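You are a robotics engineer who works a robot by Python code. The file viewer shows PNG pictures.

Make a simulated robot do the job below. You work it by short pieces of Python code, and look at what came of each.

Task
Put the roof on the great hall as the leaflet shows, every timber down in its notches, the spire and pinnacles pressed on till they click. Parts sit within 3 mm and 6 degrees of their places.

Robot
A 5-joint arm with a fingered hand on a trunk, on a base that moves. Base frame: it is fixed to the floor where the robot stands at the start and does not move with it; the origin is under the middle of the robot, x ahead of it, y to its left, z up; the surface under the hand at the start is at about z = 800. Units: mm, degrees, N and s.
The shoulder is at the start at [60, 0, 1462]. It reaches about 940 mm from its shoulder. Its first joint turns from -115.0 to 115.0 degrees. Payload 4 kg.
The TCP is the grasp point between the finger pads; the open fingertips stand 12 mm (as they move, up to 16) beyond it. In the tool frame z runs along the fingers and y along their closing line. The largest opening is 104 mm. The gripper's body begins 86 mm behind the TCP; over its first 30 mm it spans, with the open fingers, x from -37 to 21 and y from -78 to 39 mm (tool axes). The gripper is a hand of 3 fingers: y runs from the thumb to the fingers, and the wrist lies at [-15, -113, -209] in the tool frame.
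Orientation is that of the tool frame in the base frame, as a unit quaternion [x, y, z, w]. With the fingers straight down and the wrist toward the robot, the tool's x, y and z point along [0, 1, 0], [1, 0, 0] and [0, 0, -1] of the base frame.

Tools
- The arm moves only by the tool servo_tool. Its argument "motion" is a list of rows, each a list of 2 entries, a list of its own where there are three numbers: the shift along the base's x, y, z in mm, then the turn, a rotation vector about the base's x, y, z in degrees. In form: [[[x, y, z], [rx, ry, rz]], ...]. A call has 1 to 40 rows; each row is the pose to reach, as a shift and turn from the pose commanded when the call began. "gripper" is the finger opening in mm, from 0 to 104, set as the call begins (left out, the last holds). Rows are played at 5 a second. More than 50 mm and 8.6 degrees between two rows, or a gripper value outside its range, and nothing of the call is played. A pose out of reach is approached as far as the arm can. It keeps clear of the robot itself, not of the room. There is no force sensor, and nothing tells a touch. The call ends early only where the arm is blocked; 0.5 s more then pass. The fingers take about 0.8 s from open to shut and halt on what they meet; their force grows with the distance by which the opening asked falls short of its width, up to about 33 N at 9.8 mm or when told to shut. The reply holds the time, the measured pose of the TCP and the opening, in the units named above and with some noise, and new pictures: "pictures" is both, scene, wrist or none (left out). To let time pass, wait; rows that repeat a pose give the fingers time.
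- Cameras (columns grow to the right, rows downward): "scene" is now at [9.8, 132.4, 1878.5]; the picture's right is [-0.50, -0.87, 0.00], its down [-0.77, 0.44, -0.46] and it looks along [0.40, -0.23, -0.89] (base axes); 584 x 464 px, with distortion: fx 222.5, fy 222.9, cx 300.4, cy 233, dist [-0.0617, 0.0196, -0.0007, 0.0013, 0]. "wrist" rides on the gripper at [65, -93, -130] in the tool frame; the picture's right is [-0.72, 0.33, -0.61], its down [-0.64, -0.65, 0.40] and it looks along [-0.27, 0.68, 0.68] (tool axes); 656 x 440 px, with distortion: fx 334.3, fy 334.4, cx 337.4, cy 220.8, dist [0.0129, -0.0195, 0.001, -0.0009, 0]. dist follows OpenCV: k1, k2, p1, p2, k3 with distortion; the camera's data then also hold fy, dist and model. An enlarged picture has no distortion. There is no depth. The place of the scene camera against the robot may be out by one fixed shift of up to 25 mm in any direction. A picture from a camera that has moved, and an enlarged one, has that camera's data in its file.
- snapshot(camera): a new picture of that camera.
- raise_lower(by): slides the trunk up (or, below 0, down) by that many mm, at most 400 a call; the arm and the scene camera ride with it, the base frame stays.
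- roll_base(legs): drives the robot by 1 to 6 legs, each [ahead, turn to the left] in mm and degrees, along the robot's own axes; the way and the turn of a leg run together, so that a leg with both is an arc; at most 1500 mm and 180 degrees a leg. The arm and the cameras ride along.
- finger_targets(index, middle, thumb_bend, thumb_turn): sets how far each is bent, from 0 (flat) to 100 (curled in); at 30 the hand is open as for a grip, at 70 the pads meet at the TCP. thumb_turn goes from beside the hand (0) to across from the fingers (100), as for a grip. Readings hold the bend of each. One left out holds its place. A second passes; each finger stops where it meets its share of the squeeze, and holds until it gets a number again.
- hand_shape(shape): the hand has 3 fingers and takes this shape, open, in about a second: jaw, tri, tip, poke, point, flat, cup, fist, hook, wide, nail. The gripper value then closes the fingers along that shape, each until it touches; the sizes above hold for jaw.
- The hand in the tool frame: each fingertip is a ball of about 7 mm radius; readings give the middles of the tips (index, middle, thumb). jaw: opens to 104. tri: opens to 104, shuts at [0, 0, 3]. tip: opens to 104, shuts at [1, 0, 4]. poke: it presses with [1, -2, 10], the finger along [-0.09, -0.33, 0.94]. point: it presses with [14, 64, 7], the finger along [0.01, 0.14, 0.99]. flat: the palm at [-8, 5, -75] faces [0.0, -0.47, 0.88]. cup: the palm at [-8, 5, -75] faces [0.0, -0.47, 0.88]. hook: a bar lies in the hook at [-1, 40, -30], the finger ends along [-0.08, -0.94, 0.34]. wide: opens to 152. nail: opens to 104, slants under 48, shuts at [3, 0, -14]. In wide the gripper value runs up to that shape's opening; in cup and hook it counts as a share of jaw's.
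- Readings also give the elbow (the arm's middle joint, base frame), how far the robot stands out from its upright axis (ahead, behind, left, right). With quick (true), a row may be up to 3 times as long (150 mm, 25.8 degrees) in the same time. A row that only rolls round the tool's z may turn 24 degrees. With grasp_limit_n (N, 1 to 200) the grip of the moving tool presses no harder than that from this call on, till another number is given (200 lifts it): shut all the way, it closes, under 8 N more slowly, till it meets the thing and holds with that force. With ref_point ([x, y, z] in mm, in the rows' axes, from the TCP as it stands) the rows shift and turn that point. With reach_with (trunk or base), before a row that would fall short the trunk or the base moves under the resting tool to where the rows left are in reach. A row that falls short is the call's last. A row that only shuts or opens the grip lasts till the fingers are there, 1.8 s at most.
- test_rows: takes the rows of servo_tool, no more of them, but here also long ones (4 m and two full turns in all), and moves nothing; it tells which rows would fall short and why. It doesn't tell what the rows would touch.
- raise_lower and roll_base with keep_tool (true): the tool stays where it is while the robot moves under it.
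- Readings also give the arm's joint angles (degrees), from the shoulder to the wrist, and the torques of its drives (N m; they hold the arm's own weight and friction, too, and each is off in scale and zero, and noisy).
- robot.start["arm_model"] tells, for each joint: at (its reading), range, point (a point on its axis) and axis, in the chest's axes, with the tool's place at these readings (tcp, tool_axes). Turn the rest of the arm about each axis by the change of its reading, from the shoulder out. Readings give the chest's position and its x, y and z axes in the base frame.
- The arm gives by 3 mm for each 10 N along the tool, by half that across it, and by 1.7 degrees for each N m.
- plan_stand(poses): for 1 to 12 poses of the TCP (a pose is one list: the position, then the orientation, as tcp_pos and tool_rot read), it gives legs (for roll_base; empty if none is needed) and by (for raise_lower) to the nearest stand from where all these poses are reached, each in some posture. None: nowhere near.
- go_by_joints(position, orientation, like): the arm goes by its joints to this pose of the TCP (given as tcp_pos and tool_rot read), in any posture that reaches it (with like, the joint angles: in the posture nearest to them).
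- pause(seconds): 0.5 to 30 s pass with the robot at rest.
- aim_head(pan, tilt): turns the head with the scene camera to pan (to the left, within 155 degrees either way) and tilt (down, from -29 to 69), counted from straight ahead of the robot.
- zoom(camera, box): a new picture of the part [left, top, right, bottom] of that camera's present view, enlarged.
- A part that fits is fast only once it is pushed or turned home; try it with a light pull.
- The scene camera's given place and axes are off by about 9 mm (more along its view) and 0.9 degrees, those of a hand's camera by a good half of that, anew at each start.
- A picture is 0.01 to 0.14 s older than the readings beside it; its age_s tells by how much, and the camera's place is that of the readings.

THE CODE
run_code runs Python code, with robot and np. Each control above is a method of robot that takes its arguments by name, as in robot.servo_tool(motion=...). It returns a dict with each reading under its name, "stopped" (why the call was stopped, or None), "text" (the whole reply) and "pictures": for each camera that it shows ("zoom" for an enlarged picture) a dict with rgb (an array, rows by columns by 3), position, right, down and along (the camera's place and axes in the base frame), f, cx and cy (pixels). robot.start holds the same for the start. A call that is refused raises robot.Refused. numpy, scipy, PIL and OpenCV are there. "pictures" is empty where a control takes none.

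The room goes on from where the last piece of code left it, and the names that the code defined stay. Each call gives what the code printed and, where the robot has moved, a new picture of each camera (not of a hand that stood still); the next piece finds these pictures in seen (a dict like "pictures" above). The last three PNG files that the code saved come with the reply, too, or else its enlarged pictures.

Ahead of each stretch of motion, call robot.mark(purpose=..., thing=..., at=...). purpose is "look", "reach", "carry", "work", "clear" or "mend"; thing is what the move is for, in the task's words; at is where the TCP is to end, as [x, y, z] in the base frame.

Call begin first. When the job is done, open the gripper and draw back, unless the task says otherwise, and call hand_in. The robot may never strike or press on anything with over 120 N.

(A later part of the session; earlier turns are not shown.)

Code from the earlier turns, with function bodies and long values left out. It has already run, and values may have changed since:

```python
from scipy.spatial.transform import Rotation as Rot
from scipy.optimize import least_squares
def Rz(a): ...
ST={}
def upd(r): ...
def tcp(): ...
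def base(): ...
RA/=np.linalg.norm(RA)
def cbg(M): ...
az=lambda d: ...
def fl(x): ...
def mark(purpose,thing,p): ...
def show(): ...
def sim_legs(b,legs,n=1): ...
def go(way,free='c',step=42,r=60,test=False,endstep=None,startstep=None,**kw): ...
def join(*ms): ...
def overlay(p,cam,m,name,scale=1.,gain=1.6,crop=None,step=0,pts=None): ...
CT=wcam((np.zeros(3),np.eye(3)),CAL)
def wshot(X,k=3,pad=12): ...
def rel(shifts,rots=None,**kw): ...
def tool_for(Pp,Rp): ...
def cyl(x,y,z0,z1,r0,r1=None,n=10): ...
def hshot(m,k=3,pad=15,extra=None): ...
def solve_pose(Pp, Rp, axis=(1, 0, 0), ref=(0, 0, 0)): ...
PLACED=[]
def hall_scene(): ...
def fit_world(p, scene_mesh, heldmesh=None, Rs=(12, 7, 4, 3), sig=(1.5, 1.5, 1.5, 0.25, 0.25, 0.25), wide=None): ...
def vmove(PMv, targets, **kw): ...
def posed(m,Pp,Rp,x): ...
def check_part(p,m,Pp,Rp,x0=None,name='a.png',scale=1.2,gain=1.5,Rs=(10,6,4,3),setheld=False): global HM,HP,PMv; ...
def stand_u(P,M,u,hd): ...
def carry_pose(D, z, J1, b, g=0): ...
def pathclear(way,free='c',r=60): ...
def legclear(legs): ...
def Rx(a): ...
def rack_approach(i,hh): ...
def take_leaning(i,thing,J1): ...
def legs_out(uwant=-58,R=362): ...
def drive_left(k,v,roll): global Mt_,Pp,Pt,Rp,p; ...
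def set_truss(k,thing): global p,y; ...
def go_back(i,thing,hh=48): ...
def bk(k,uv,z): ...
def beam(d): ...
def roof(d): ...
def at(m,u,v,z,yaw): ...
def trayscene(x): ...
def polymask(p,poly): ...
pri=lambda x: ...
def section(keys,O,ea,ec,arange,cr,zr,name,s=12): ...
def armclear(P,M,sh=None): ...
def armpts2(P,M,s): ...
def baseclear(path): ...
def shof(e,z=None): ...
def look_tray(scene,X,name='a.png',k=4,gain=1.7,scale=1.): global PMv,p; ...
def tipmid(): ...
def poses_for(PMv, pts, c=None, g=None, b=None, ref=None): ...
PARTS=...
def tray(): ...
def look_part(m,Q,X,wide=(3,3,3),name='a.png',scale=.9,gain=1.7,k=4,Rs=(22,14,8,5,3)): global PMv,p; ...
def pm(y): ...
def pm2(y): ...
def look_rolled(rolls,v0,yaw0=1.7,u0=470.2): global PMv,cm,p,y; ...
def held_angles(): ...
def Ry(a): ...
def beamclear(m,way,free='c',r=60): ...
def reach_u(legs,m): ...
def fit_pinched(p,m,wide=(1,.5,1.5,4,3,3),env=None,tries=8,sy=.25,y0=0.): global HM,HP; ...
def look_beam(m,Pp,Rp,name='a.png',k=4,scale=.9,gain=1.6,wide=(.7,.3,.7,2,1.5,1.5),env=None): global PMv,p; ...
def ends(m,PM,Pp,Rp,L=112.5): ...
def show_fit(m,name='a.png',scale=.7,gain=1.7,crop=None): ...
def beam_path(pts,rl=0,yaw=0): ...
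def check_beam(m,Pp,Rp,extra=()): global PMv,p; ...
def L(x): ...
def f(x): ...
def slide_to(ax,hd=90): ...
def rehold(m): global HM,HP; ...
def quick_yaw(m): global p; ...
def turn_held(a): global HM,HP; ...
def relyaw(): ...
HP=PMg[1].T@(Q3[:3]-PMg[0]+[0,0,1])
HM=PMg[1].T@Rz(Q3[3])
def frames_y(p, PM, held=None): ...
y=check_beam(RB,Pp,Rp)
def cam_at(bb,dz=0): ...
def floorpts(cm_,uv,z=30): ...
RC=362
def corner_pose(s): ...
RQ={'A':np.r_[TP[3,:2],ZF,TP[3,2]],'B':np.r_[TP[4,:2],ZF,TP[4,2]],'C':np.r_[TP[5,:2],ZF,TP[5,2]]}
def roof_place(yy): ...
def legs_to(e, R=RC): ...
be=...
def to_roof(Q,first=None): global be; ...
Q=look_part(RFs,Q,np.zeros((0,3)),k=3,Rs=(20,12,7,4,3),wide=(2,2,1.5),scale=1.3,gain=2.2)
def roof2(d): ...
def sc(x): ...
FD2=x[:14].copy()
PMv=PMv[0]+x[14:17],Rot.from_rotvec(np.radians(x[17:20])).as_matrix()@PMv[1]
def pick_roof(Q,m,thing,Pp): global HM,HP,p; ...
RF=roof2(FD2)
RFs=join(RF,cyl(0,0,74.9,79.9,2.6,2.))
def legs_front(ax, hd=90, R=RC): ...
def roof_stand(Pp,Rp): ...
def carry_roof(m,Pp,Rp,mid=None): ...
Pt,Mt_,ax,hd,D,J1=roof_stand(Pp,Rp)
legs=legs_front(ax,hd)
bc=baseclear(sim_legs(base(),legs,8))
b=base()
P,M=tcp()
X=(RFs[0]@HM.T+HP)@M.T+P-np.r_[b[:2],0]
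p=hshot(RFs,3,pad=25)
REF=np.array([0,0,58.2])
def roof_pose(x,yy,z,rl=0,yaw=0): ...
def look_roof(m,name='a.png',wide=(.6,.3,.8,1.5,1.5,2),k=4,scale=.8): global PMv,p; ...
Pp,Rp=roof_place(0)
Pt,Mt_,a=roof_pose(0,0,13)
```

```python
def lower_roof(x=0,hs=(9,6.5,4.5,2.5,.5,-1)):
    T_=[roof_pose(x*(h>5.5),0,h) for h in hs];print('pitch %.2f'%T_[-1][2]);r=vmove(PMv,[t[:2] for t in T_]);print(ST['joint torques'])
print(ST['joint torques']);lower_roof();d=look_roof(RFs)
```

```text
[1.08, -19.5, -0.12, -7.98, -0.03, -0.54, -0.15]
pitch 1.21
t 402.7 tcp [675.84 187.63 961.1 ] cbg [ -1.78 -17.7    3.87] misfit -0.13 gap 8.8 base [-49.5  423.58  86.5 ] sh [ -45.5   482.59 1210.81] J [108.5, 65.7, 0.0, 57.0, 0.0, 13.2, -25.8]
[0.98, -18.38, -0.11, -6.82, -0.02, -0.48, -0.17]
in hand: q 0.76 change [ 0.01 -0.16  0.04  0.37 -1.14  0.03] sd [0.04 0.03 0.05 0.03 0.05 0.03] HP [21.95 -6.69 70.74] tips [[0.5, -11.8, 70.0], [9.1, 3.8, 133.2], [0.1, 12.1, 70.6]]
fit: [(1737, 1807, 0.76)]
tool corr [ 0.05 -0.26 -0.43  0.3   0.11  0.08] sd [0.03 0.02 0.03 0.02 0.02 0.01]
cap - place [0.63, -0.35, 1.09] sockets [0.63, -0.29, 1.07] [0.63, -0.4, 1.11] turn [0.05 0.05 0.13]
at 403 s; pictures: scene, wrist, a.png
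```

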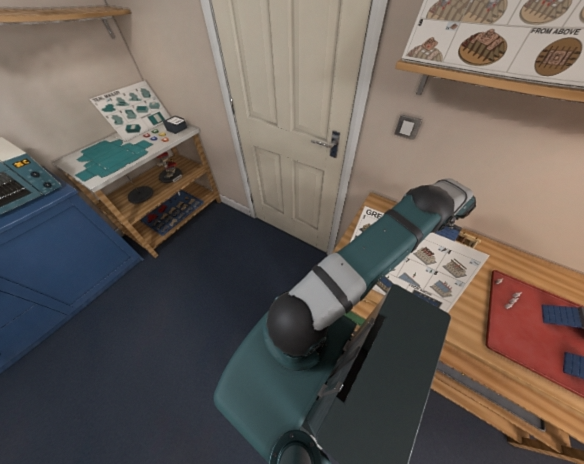

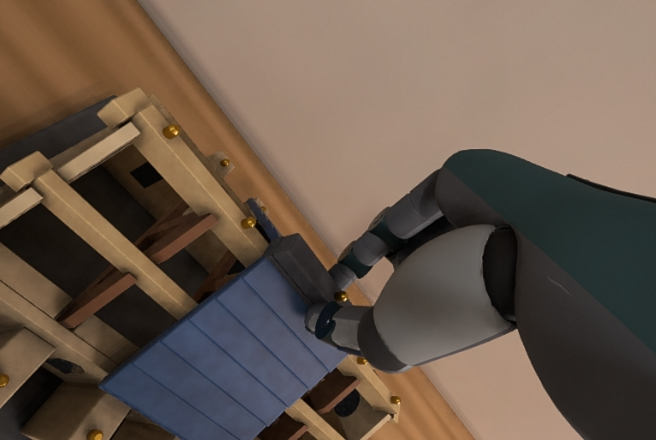

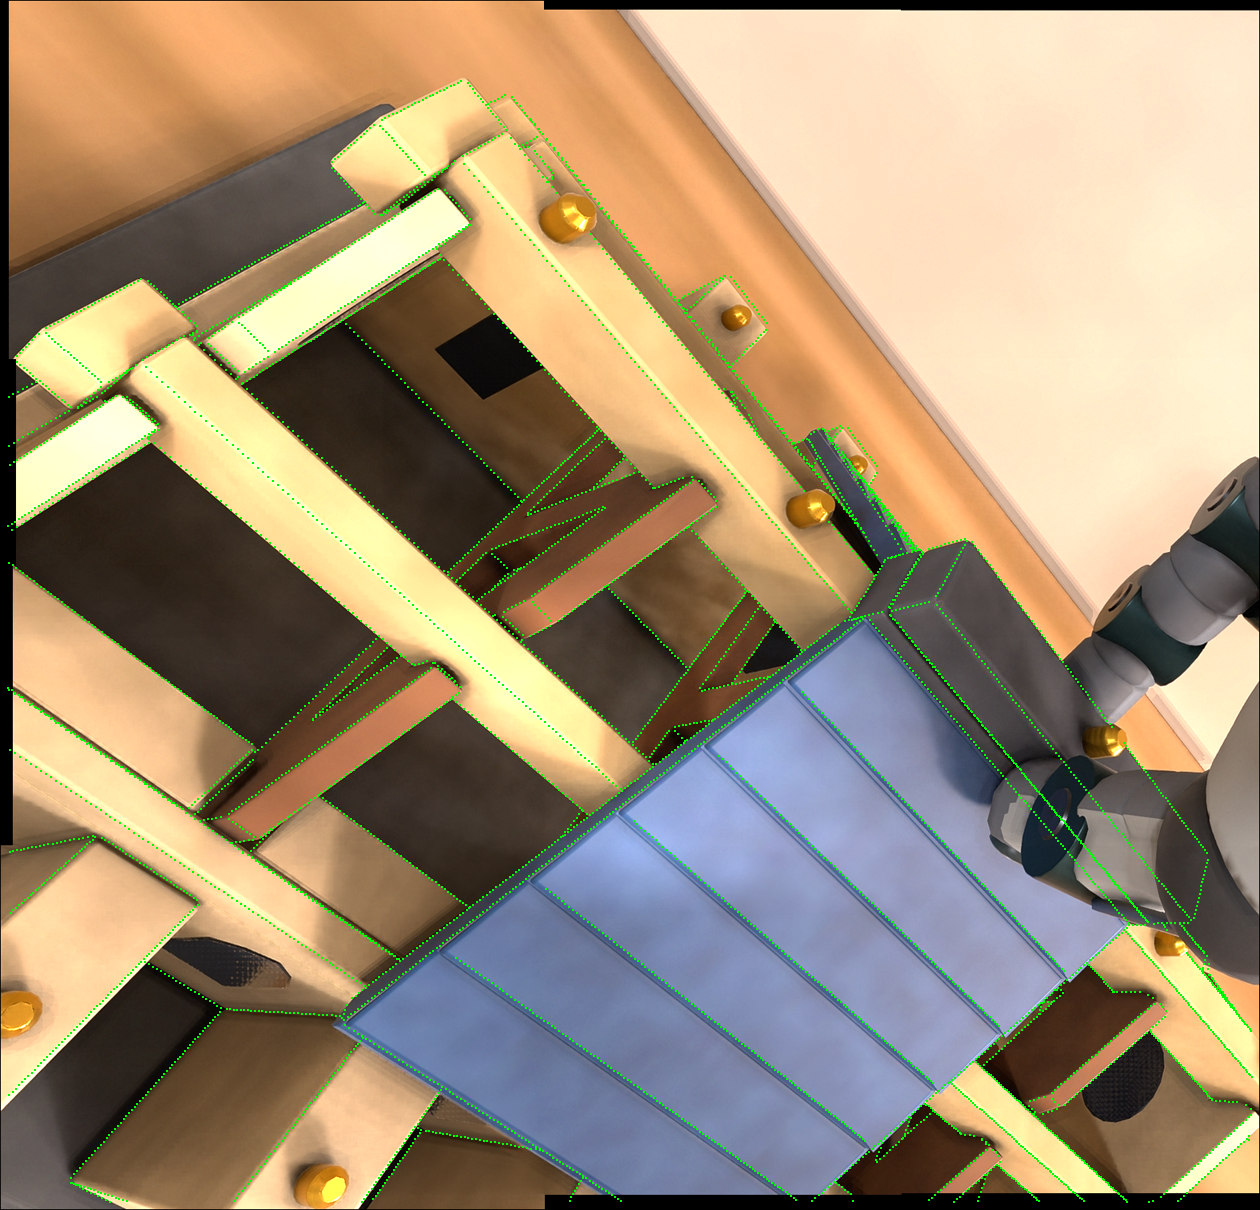

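```python
mark('work','middle roof piece',tcp()[0]-[0,0,1])
r=rel([[0,0,-2],[0,0,-4]]);print(ST['joint torques'],ST['fingertips']);d=look_roof(RFs,wide=None)
```

```text
t 403.4 tcp [676.3  187.45 960.  ] cbg [ -1.66 -17.83   4.04] misfit -0.09 gap 8.9 base [-49.5  423.58  86.5 ] sh [ -46.94  482.92 1210.49] J [108.5, 65.9, 0.0, 56.9, 0.0, 12.9, -25.8]
[1.05, -15.09, -0.2, -4.09, -0.03, 0.17, -0.18] [[1.6, 9.7, 4.7], [-9.2, -1.6, -59.1], [0.9, -13.3, 3.2]]
in hand: q 0.65 change [ 0.28  0.86  1.39  0.2  -0.33  0.11] sd [0.04 0.04 0.06 0.04 0.05 0.04] HP [22.17 -7.43 69.15] tips [[0.2, -12.4, 68.7], [9.2, 3.4, 131.8], [-0.3, 10.7, 68.7]]
fit: [(1713, 1765, 0.48)]
tool corr [-0.4   0.39 -1.25  0.19  0.12  0.01] sd [0.03 0.02 0.03 0.02 0.02 0.01]
cap - place [0.88, 0.42, 1.03] sockets [0.88, 0.5, 1.08] [0.88, 0.34, 0.99] turn [ 0.   -0.11  0.2 ]
at 403 s; pictures: scene, wrist, a.png
```

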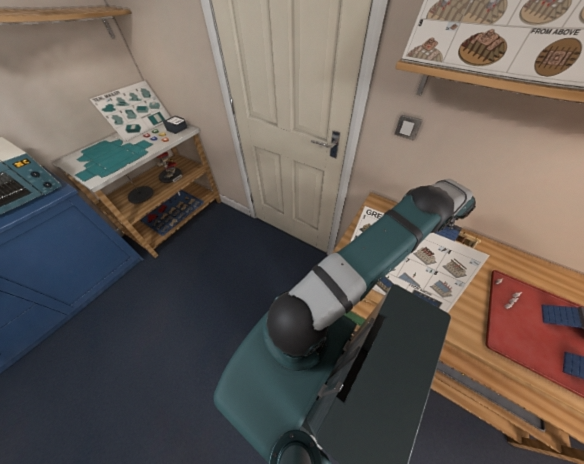

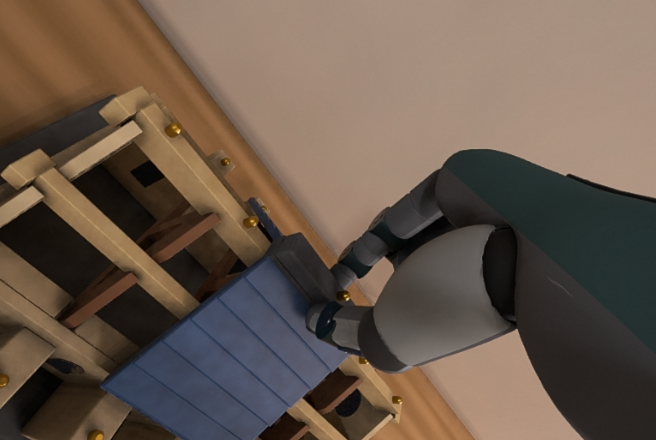

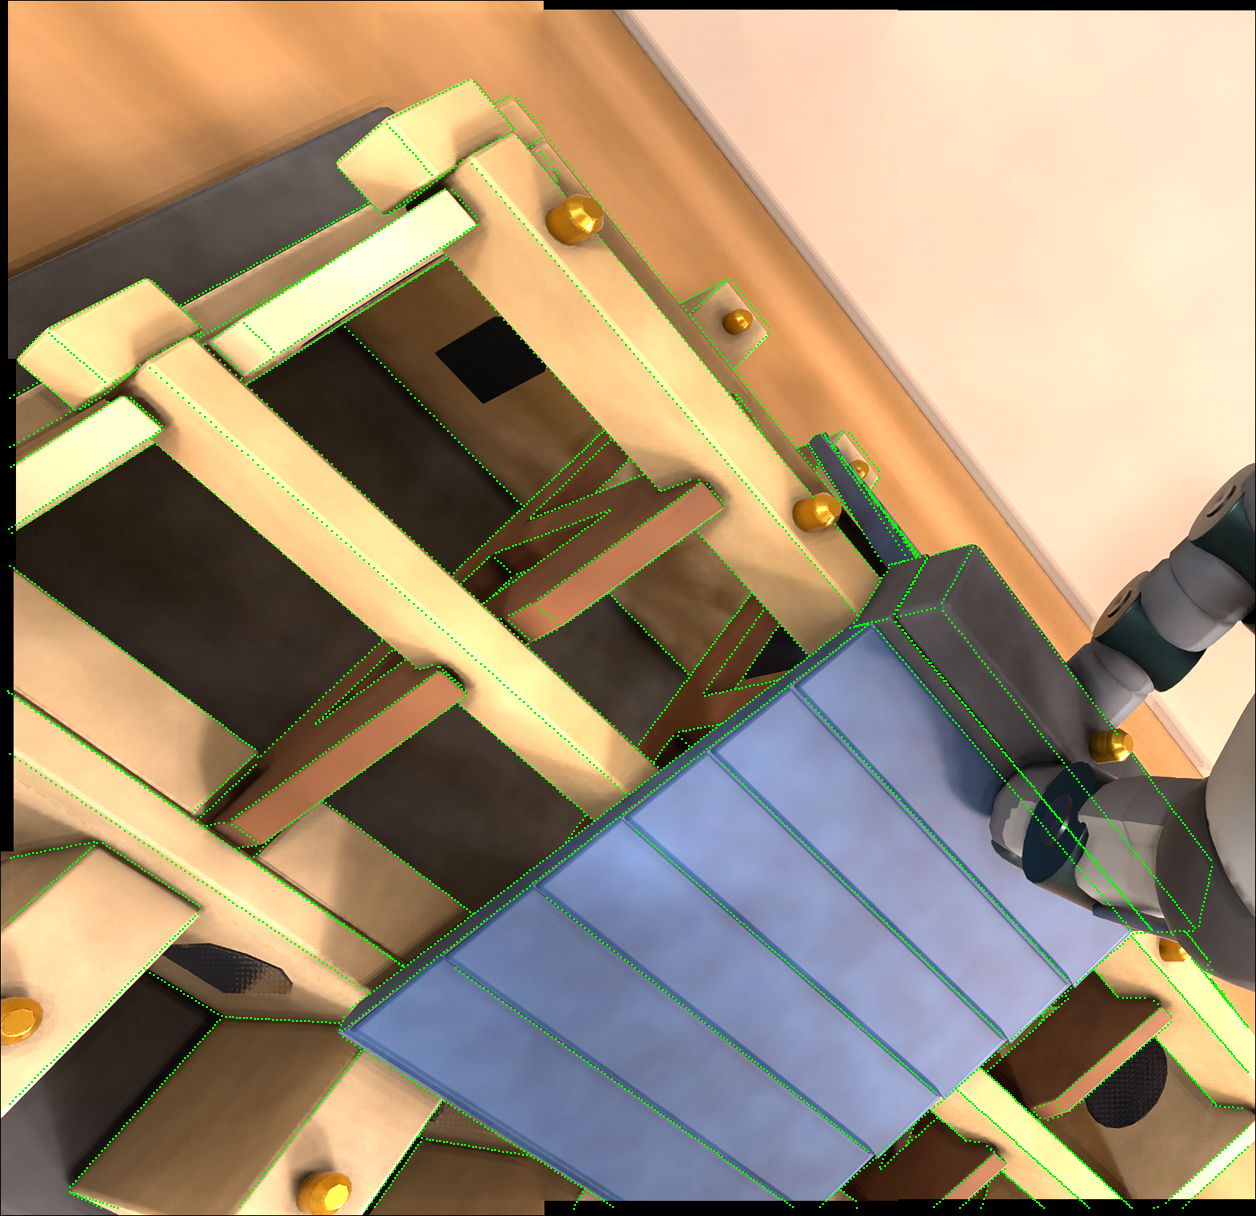

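```python
def release_roof(m,thing,up0=4.5):
    global p,y
    mark('clear',thing,tcp()[0]+[0,0,45])
    r=rel([[0,0,up0]])
    r=rel([[0,0,.5],[0,0,1],[0,0,5],[0,0,20],[0,0,38],[0,0,46]],gripper=19)
    p=wshot(np.r_[posed(m,Pp,Rp,np.zeros(6))[0],[Pp+Rp@[a,b_,c_] for a,b_,c_ in((125,0,60),(125,-35,30),(90,60,0))]],4)
    y=check_part(p,m,Pp,Rp,x0=[0,0,1,0,0,0],scale=.8,gain=1.8);print('cap',y[:3]+np.cross(np.radians(y[3:]),REF));return y
y=release_roof(RFs,'middle roof piece')
```

```text
t 403.9 tcp [676.47 188.33 961.7 ] cbg [ -1.69 -17.69   3.86] misfit -0.09 gap 8.9 base [-49.5  423.58  86.5 ] sh [ -45.5   482.59 1210.9 ] J [108.5, 65.7, 0.0, 57.0, 0.0, 13.2, -25.8]
t 406.4 tcp [ 675.69  187.8  1005.7 ] cbg [ -1.69 -17.69   3.86] misfit -0.02 gap 21.5 base [-49.5  423.58  86.5 ] sh [ -45.37  482.52 1211.01] J [108.5, 61.0, 0.0, 58.3, 0.0, 16.7, -25.8]
fit: [(1633, 1668, 0.64)]
fit: [(1290, 1307, 0.26)]
tool corr [ 0.75 -0.91 -1.    0.22  0.01  0.17] | part - place: shift [ 0.75 -0.36  1.3 ] turn [-0.27 -0.13  0.17] sd [0.07 0.02 0.05 0.02 0.05 0.03]
cap [ 0.61 -0.09  1.3 ]
at 406 s; pictures: scene, wrist, a.png
```

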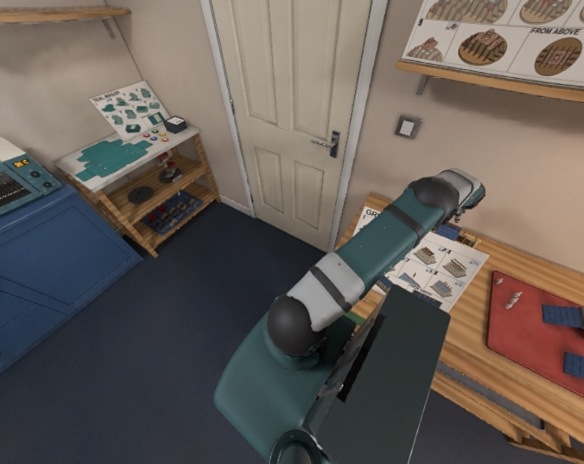

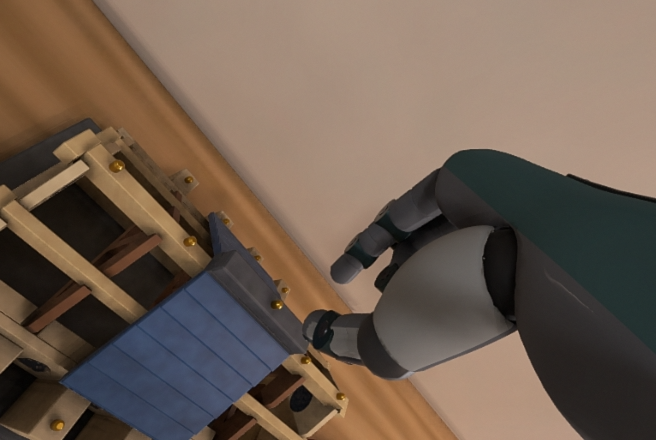

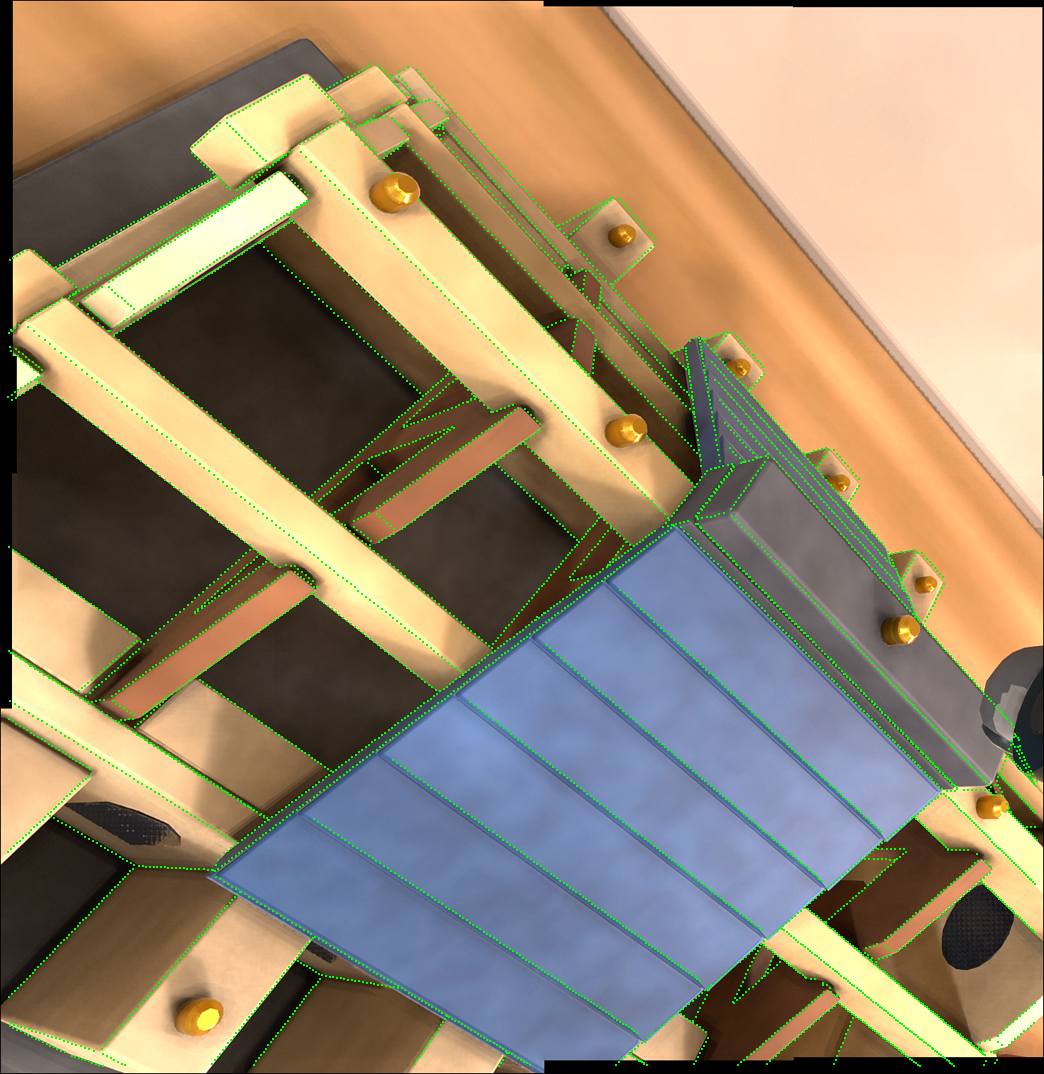

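```python
PLACED.append(posed(RFs,Pp,Rp,y));MIDROOF=(Pp.copy(),Rp.copy(),y.copy())
def legs_round(s):
    # reverse along the front, round the corner, to the way mark s
    b=base();e=corner_pose(s);arc=min(s,RC*np.pi/2);tail=s-arc
    def L(x): return [[x[0]/2,x[1]],[x[0]/2,x[2]],[x[3],x[4]]]+([[-tail,0]] if tail>0 else [])
    def f(x):
        S_=sim_legs(b,L(x));return np.r_[S_[2,:2]-[305-RC,-672],(S_[2,2]-90)*10,(S_[3,:2]-corner_pose(arc)[:2]),(S_[3,2]-e[2])*10]
    return [fl(l) for l in L(least_squares(f,[-672-b[1],0,0,-arc,e[2]-90]).x)]
def fetch_roof(k,s,thing):
    global Q
    Q=RQ[k];G=Q[:3]+[0,0,69.5];mark('reach',thing,G+[0,0,3]);legs=legs_round(s);bc=baseclear(sim_legs(base(),legs,6));print(legs,bc.round(0),legclear(legs),reach_u(legs,(np.array([(np.array([0,41,-20.])-HP)@HM]),)))
    if bc[1:].min()>20 and min(legclear(legs))>25:
        r=upd(robot.roll_base(legs=legs));show()
        if r['stopped']: return
        del PARTS[k]
        if to_roof(Q) is not None:
            print(be,ST['fingertips'],ST['joint torques']);Q=look_part(RF,Q,np.zeros((0,3)),k=3,Rs=(20,12,7,4,3),wide=(2,2,1.5),scale=1.1,gain=2.2) if PARTS else look_alone(RF,Q)
fetch_roof('C',500,'end roof piece')
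```

```text
[[-547.938, 4.465], [-547.938, -0.965], [-500.0, 79.138]] [24. 30. 34. 38. 41. 41. 39. 38. 37. 36. 36. 36. 36. 36. 36. 36. 36. 36. 36.] [ 92 189] 759.4401446861043
t 416.2 tcp [ 555.93 -334.19 1005.8 ] cbg [ 80.84 -17.79   3.8 ] misfit -0.17 gap 21.5 base [  226.92 -1021.82   168.7 ] sh [  169.08 -1012.2   1210.1 ] J [108.5, 61.2, 0.0, 58.0, 0.0, 16.8, -25.8]
[405 245]
t 418.6 tcp [ 403.98 -361.8   905.4 ] cbg [79.83 -8.15  2.45] misfit 0.19 gap 21.5 base [  226.9  -1021.72   168.7 ] sh [  169.18 -1012.18  1210.11] J [99.3, 58.6, 0.0, 81.1, 0.0, 0.2, -12.8]
-8.182902958117484 [[-0.4, 17.1, 3.6], [-7.7, -2.3, -47.1], [0.2, -18.3, 2.8]] [1.42, -17.33, -0.2, -6.2, -0.04, -0.44, -0.19]
fit: [(705, 706, 0.41)]
corr [-0.67  0.76 -1.61 -0.71  0.14  0.06  0.63 -0.55  0.29]
part [ 402.56 -362.2   805.27   -9.85] tips in part [[0.9, 18.2, 95.1], [0.9, -2.7, 145.8], [0.1, -17.2, 94.8]] [79.91 -8.18  1.63]
at 419 s; pictures: scene, wrist, a.png
```

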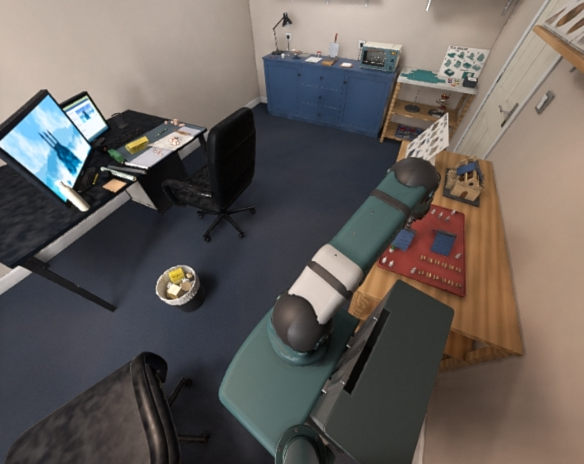

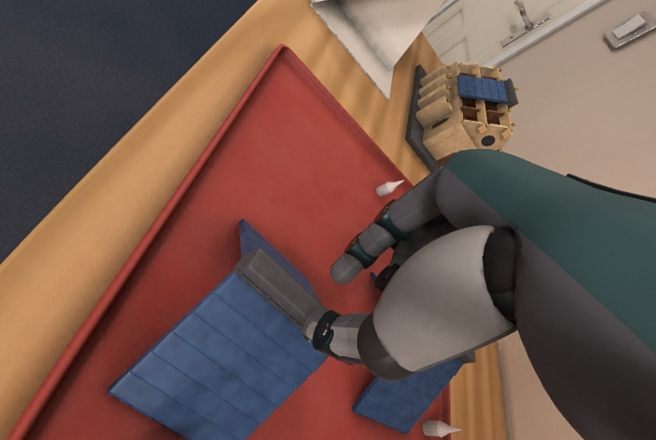

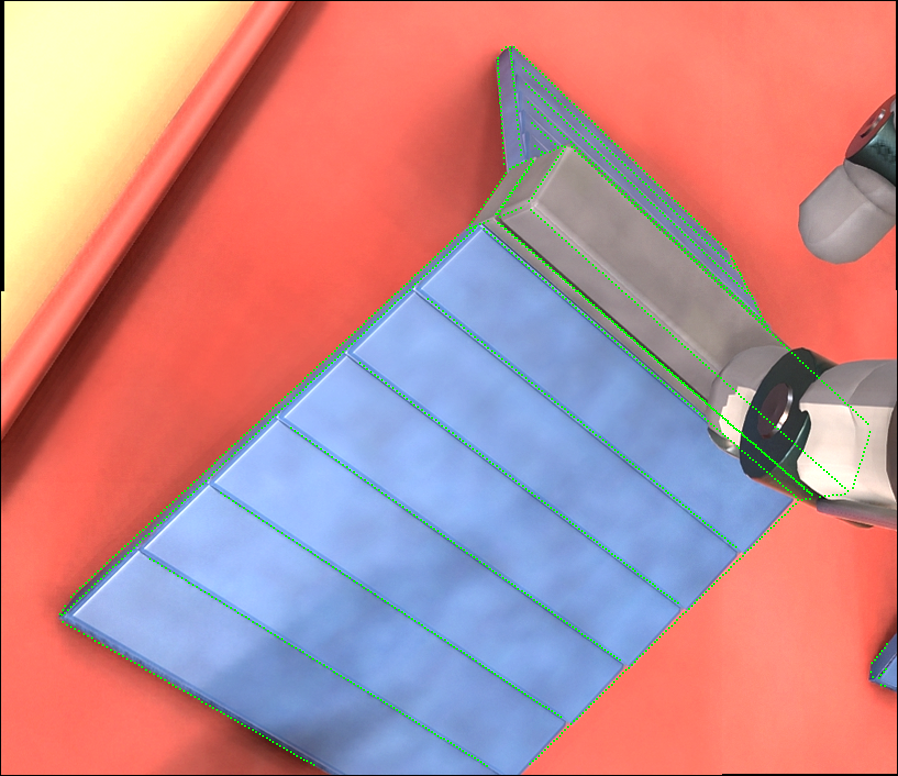

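```python
Pp,Rp=roof_place(80);Pp=Pp+Rp@[.3,0,1.1];pick_roof(Q,RF,'end roof piece',Pp)
r=carry_roof(RF,Pp,Rp)
if r is not None and not r['stopped']:
    p=hshot(RF,3,pad=25);fit_pinched(p,RF,wide=(1,.3,1.5,3,3,5));print(held_angles(),relyaw(),roof_pose(0,0,0)[2])
```

```text
t 419.7 tcp [ 401.18 -361.43  879.  ] cbg [79.83 -8.15  2.45] misfit -0.09 gap 21.5 base [  226.92 -1021.82   168.7 ] sh [  169.18 -1012.18  1210.1 ] J [99.3, 61.9, 0.0, 79.7, 0.0, -1.7, -12.8]
[1.32, -18.02, -0.08, -5.84, -0.04, -0.51, -0.19]
t 423.0 tcp [ 397.39 -370.58  988.2 ] cbg [79.83 -8.15  2.45] misfit -0.13 gap 9.4 base [  226.92 -1021.82   168.7 ] sh [  169.25 -1012.06  1210.11] J [99.2, 47.6, 0.0, 86.3, 0.0, 5.9, -12.8]
[[1.5, 11.1, 4.1], [-8.0, -3.4, -58.2], [0.3, -12.8, 3.0]] [1.34, -16.82, -0.08, -7.23, -0.01, -0.5, -0.18]
in hand: q 0.72 change [ 0.5   0.4  -0.97  1.21  0.81  0.11] sd [0.06 0.07 0.13 0.07 0.09 0.06] HP [ 9.73 -4.68 72.55] tips [[0.9, -12.3, 69.6], [-0.2, 5.3, 131.8], [-0.1, 11.6, 69.7]]
[169.95   0.5    0.4 ] 0.11836130204947892
[679.05 267.2  959.  ] [-2.7  -7.65  2.85] [-56.   357.29] 90 625.9210821982608 102.11837583042706
[ 455.69 -331.68 1048.  ] [393 250]
t 424.5 tcp [ 456.72 -331.19 1049.1 ] cbg [76.16 -7.96  2.68] misfit -0.26 gap 9.4 base [  226.9  -1021.72   168.8 ] sh [  169.25 -1012.06  1210.1 ] J [102.5, 51.1, 0.0, 68.6, 0.0, 19.9, -12.2]
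[[276.734, -47.708], [273.051, -31.987], [964.452, 0.914]] [-55.99 357.29  90.02] [33. 34. 34. 34. 34. 34. 33. 33. 33. 30. 30. 33. 37. 39. 41. 42. 41. 39. 38. 37. 36. 35. 35. 35. 35.] [122 157] 751.8956143788406
t 433.2 tcp [ 664.8  254.  1048. ] cbg [-2.92 -7.96  2.61] misfit -0.09 gap 10.2 base [-57.37 349.06  89.9 ] sh [ -56.68  409.1  1210.54] J [102.5, 51.0, 0.0, 68.6, 0.0, 19.9, -12.2]
in hand: q 0.79 change [ 0.13  0.    0.5  -0.11  0.06 -0.12] sd [0.05 0.06 0.09 0.06 0.08 0.06] HP [ 9.73 -4.15 72.08] tips [[0.8, -12.0, 69.1], [0.6, 3.9, 131.6], [-0.2, 12.0, 69.2]]
[87.08  0.37  0.13] 0.0025810767060199247 -0.3476097482553598
at 433 s; pictures: scene, wrist, a.png
```

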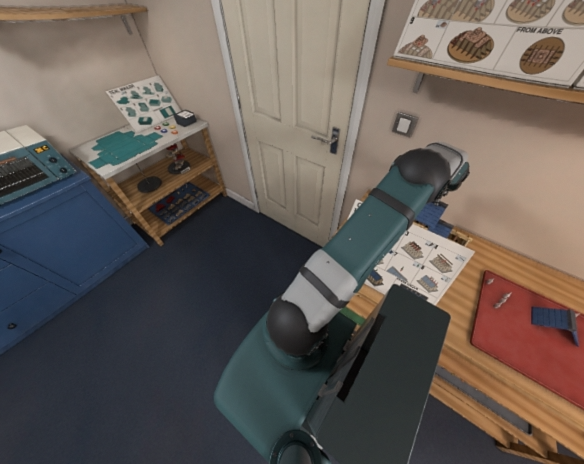

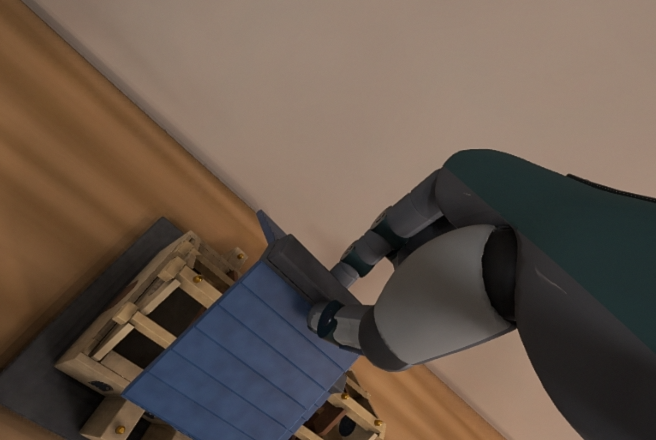

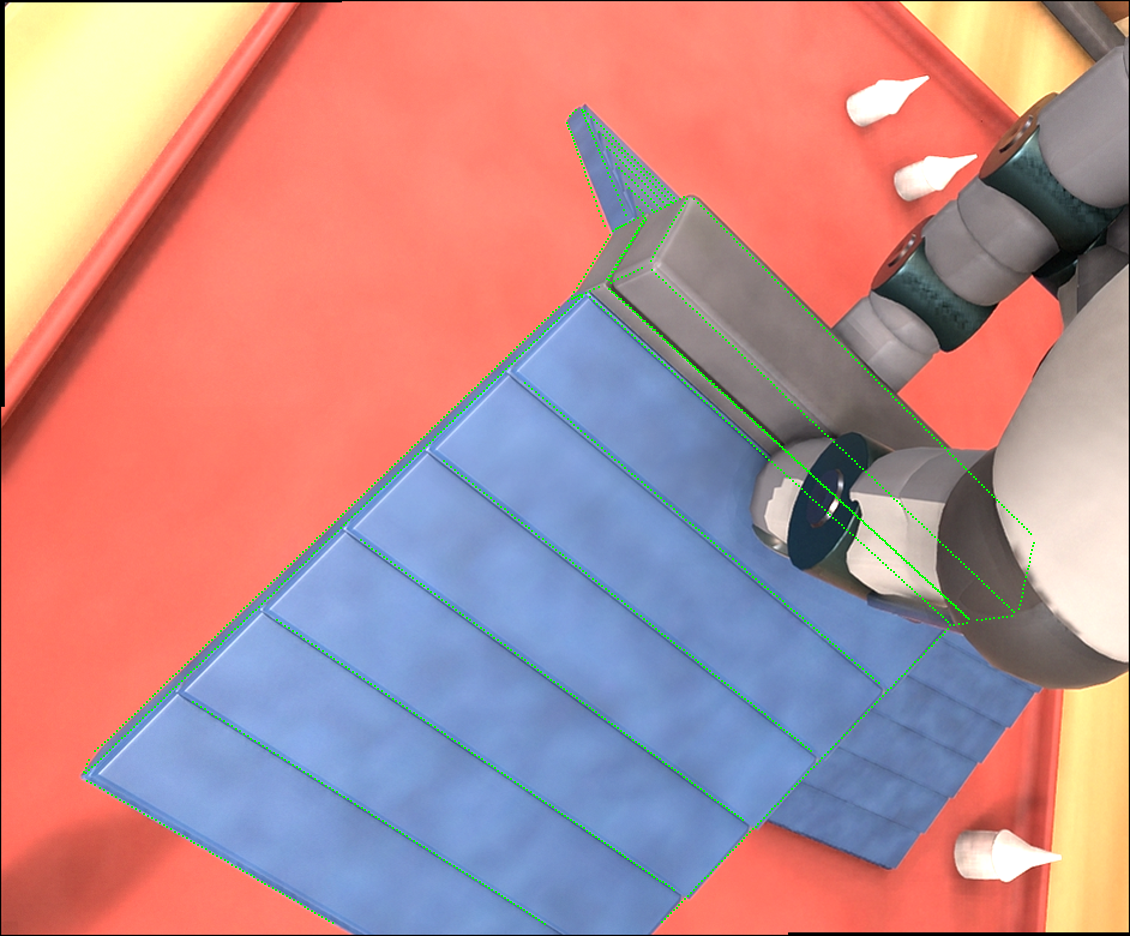

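```python
import inspect
print(tcp(), base(), Pp, Rp)
```

```text
(array([ 664.8,  254. , 1048. ]), array([[ 0.06,  1.  ,  0.04],
       [ 0.99, -0.05, -0.14],
       [-0.14,  0.05, -0.99]])) [-57.37 349.06  89.9 ] [678.   267.24 885.66] [[ 0.04 -1.    0.  ]
 [ 1.    0.04  0.  ]
 [ 0.    0.    1.  ]]
at 433 s; pictures: none, as the robot has not moved
```

```python
Pt,Mt_,a=roof_pose(1.5,0,22);print(Pt,cbg(Mt_),a)
mark('carry','end roof piece',Pp+[0,0,72.5])
way=[[*(Pt+[0,0,40]),*cbg(Mt_)],[*Pt,*cbg(Mt_)]];print(pathclear(way,r=25))
r=go(way,r=25,step=32,endstep=8)
if r is not None: o=look_roof(RF)
```

```text
[678.74 268.47 980.5 ] [-2.6  -7.15  2.73] -0.4375357851420191
[ 80 172]
t 434.4 tcp [680.13 268.32 981.4 ] cbg [-2.84 -7.01  2.86] misfit -0.01 gap 10.2 base [-57.34 348.97  89.9 ] sh [ -56.64  409.64 1210.51] J [101.3, 59.1, 0.0, 65.1, 0.0, 15.4, -10.8]
in hand: q 0.77 change [-0.03  0.01 -0.    0.06  0.36  0.09] sd [0.04 0.04 0.06 0.04 0.05 0.04] HP [ 9.27 -4.23 72.13] tips [[0.8, -12.0, 69.1], [0.2, 4.0, 131.6], [-0.2, 12.0, 69.2]]
fit: [(649, 700, 0.6)]
tool corr [-0.13  0.63  0.68  0.21  0.1  -0.04] sd [0.11 0.09 0.15 0.04 0.04 0.03]
cap - place [2.29, -1.18, 22.91] sockets [2.29, -1.24, 23.06] [2.29, -1.13, 22.75] turn [ 0.09 -0.37 -0.14]
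at 434 s; pictures: scene, wrist, a.png
```

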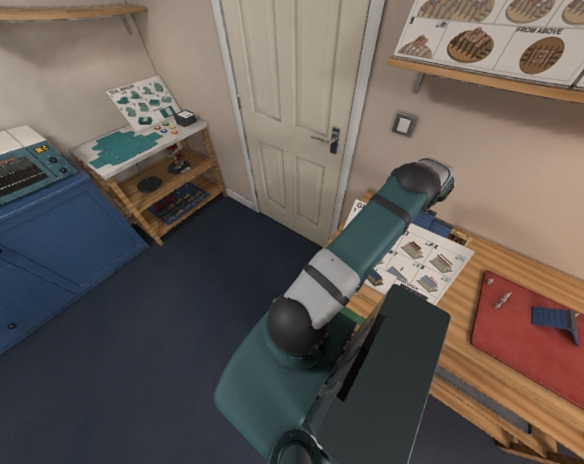

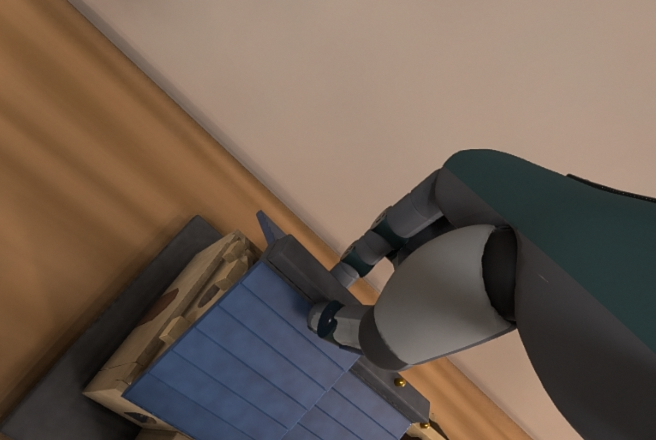

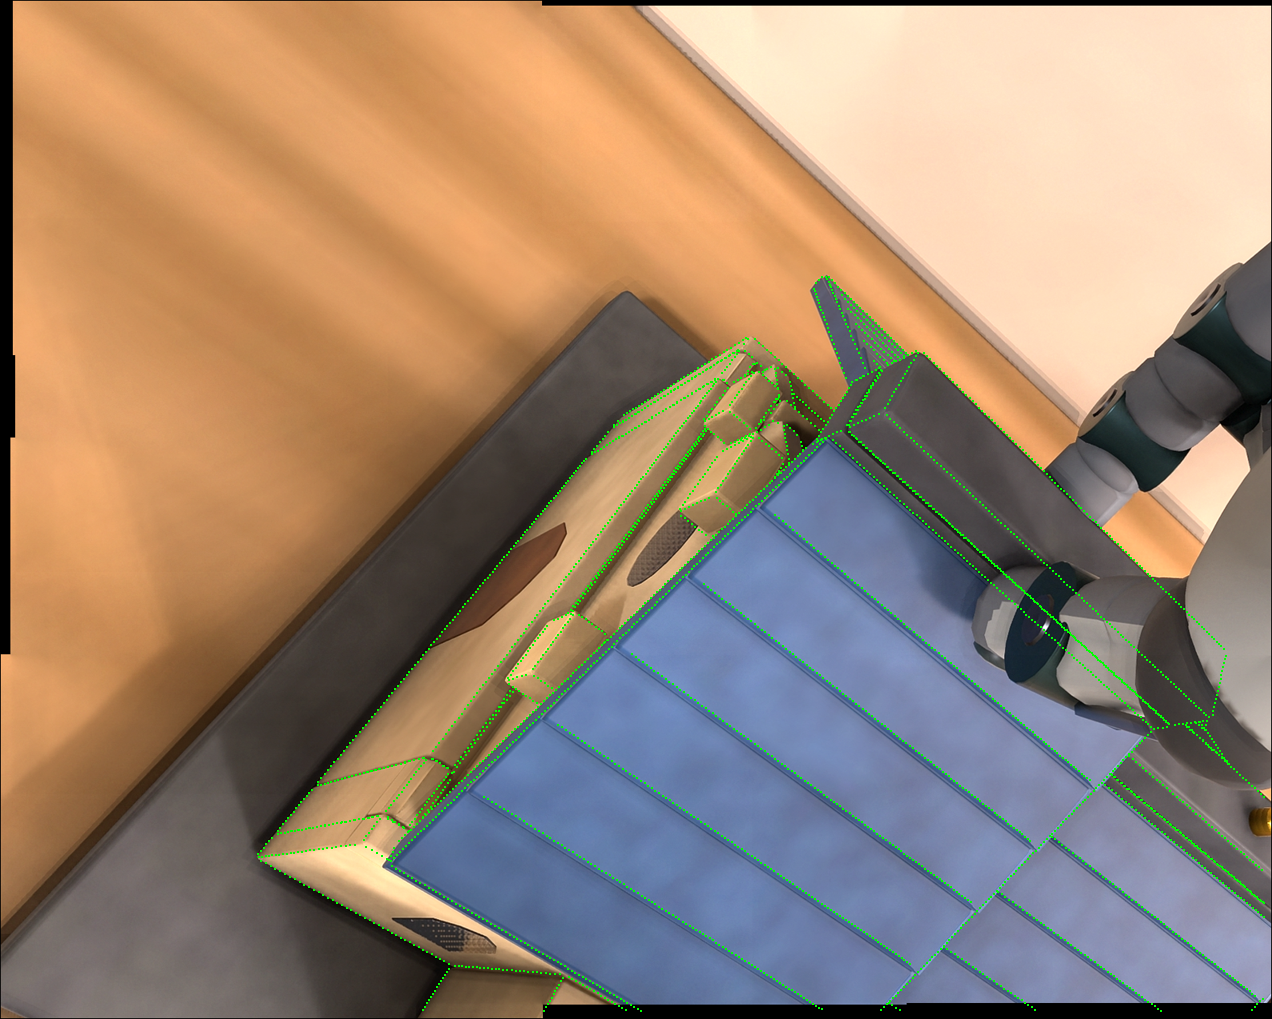

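```python
print(ST['joint torques'])
lower_roof(x=.7,hs=(18,13,9,6.5,4.5,2.5,.5,-1))
o=look_roof(RF)
```

```text
[1.28, -19.57, -0.19, -7.46, -0.04, -0.61, -0.19]
pitch -0.02
t 436.1 tcp [679.75 267.07 959.3 ] cbg [-2.22 -7.62  3.24] misfit 0.02 gap 10.3 base [-57.34 348.97  89.9 ] sh [ -56.44  409.69 1211.4 ] J [101.4, 61.2, 0.0, 65.2, 0.0, 12.8, -11.6]
[0.99, -17.5, -0.18, -6.68, -0.04, -0.41, -0.17]
in hand: q 0.77 change [-0.02  0.11  0.59  0.27 -0.19 -0.28] sd [0.03 0.04 0.06 0.04 0.05 0.04] HP [ 9.39 -4.63 71.5 ] tips [[0.9, -12.1, 68.6], [0.4, 4.2, 131.0], [-0.2, 11.9, 68.6]]
fit: [(553, 616, 0.61)]
tool corr [ 0.61  0.07 -0.72  0.19  0.35 -0.  ] sd [0.12 0.09 0.2  0.04 0.05 0.03]
cap - place [-0.23, -1.07, 0.47] sockets [-0.23, -1.02, 0.5] [-0.23, -1.11, 0.44] turn [ 0.25 -0.07  0.11]
at 436 s; pictures: scene, wrist, a.png
```

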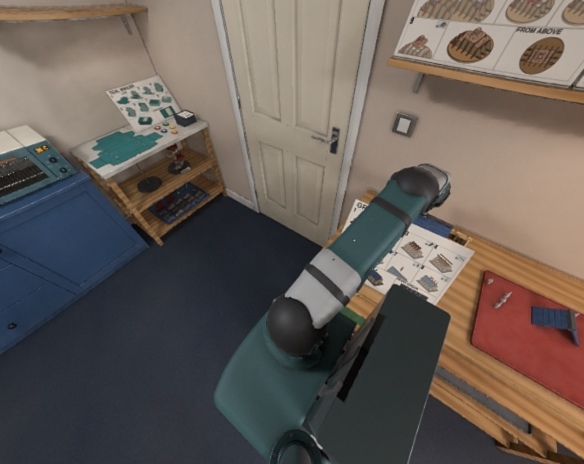

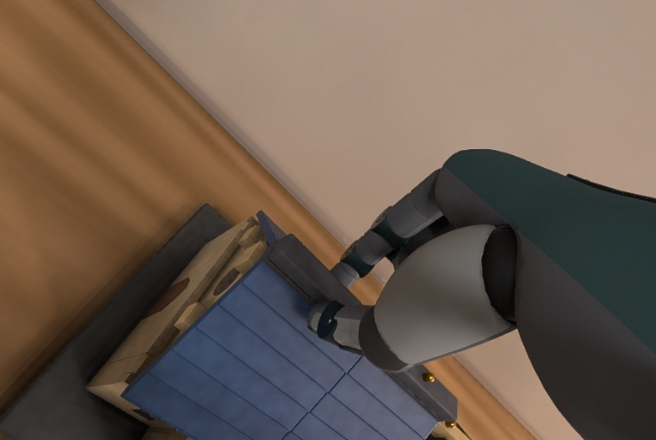

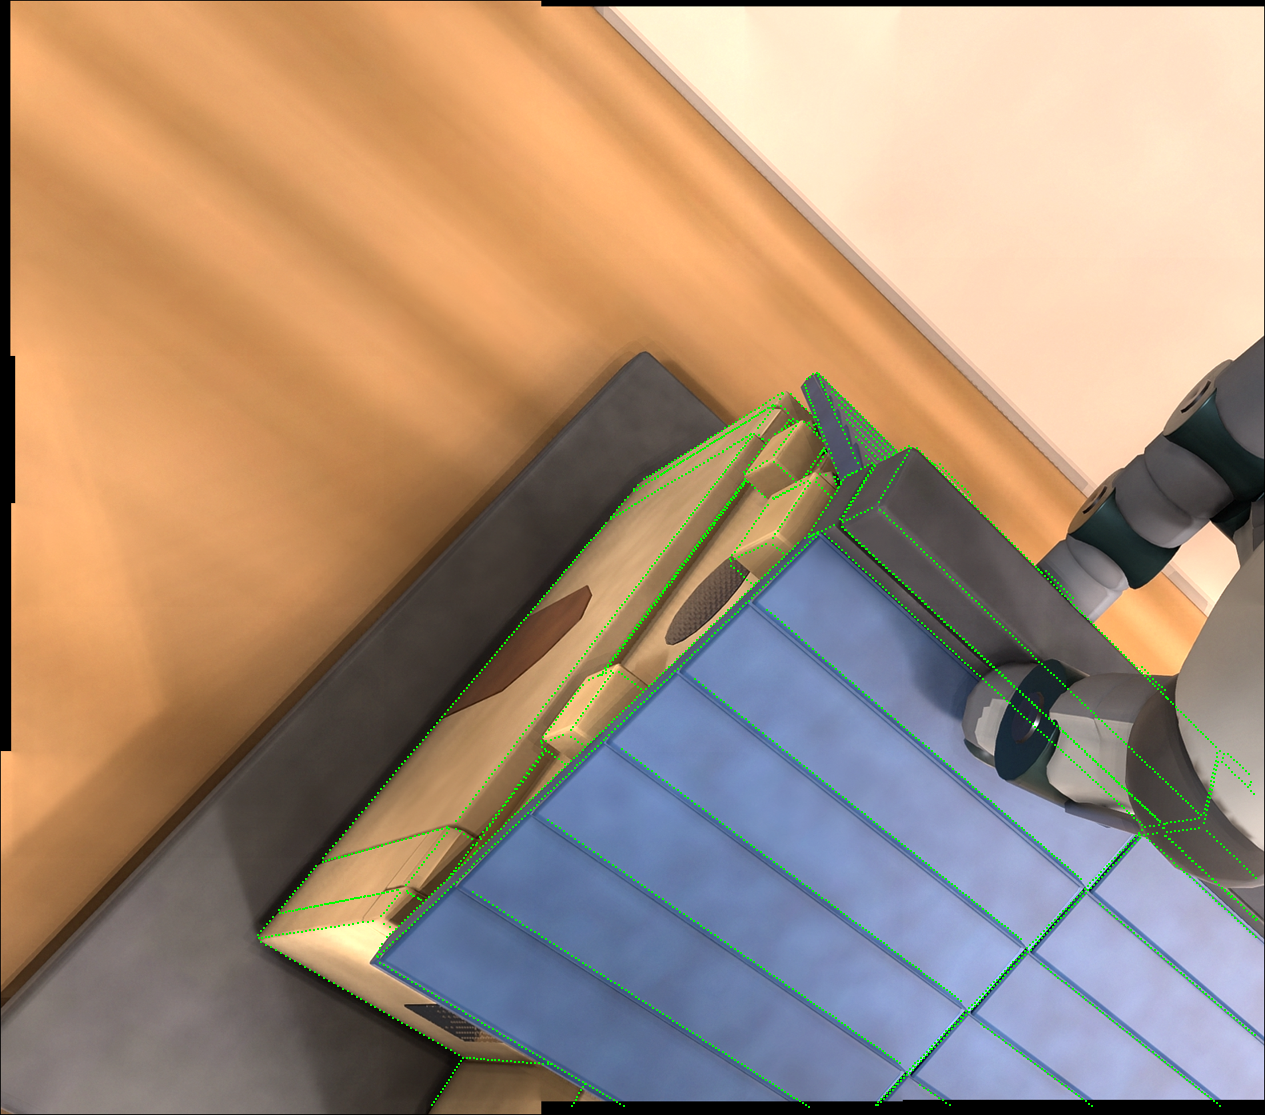

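```python
mark('work','end roof piece',tcp()[0]-[0,0,2])
r=rel([[0,0,-1.2],[0,0,-2.4]]);print(ST['joint torques'])
o=look_roof(RF,'b.png')
```

```text
t 437.0 tcp [678.23 266.96 958.  ] cbg [-2.22 -7.53  3.31] misfit 0.21 gap 10.3 base [-57.34 348.97  89.9 ] sh [ -56.76  409.71 1211.4 ] J [101.4, 61.3, 0.0, 65.1, 0.0, 12.7, -11.5]
[1.21, -15.57, -0.14, -5.08, -0.03, -0.12, -0.21]
in hand: q 0.77 change [-0.03  0.12  0.61  0.09 -0.03  0.  ] sd [0.03 0.04 0.06 0.04 0.05 0.04] HP [ 9.32 -4.67 70.9 ] tips [[0.9, -12.0, 68.0], [0.5, 4.3, 130.4], [-0.2, 11.8, 69.9]]
fit: [(559, 611, 0.63)]
tool corr [-0.16 -0.05  0.27  0.14 -0.19 -0.05] sd [0.12 0.08 0.2  0.04 0.05 0.03]
cap - place [-0.19, 0.09, 0.61] sockets [-0.19, 0.12, 0.63] [-0.19, 0.06, 0.59] turn [-0.29 -0.04  0.07]
at 437 s; pictures: scene, wrist, b.png
```

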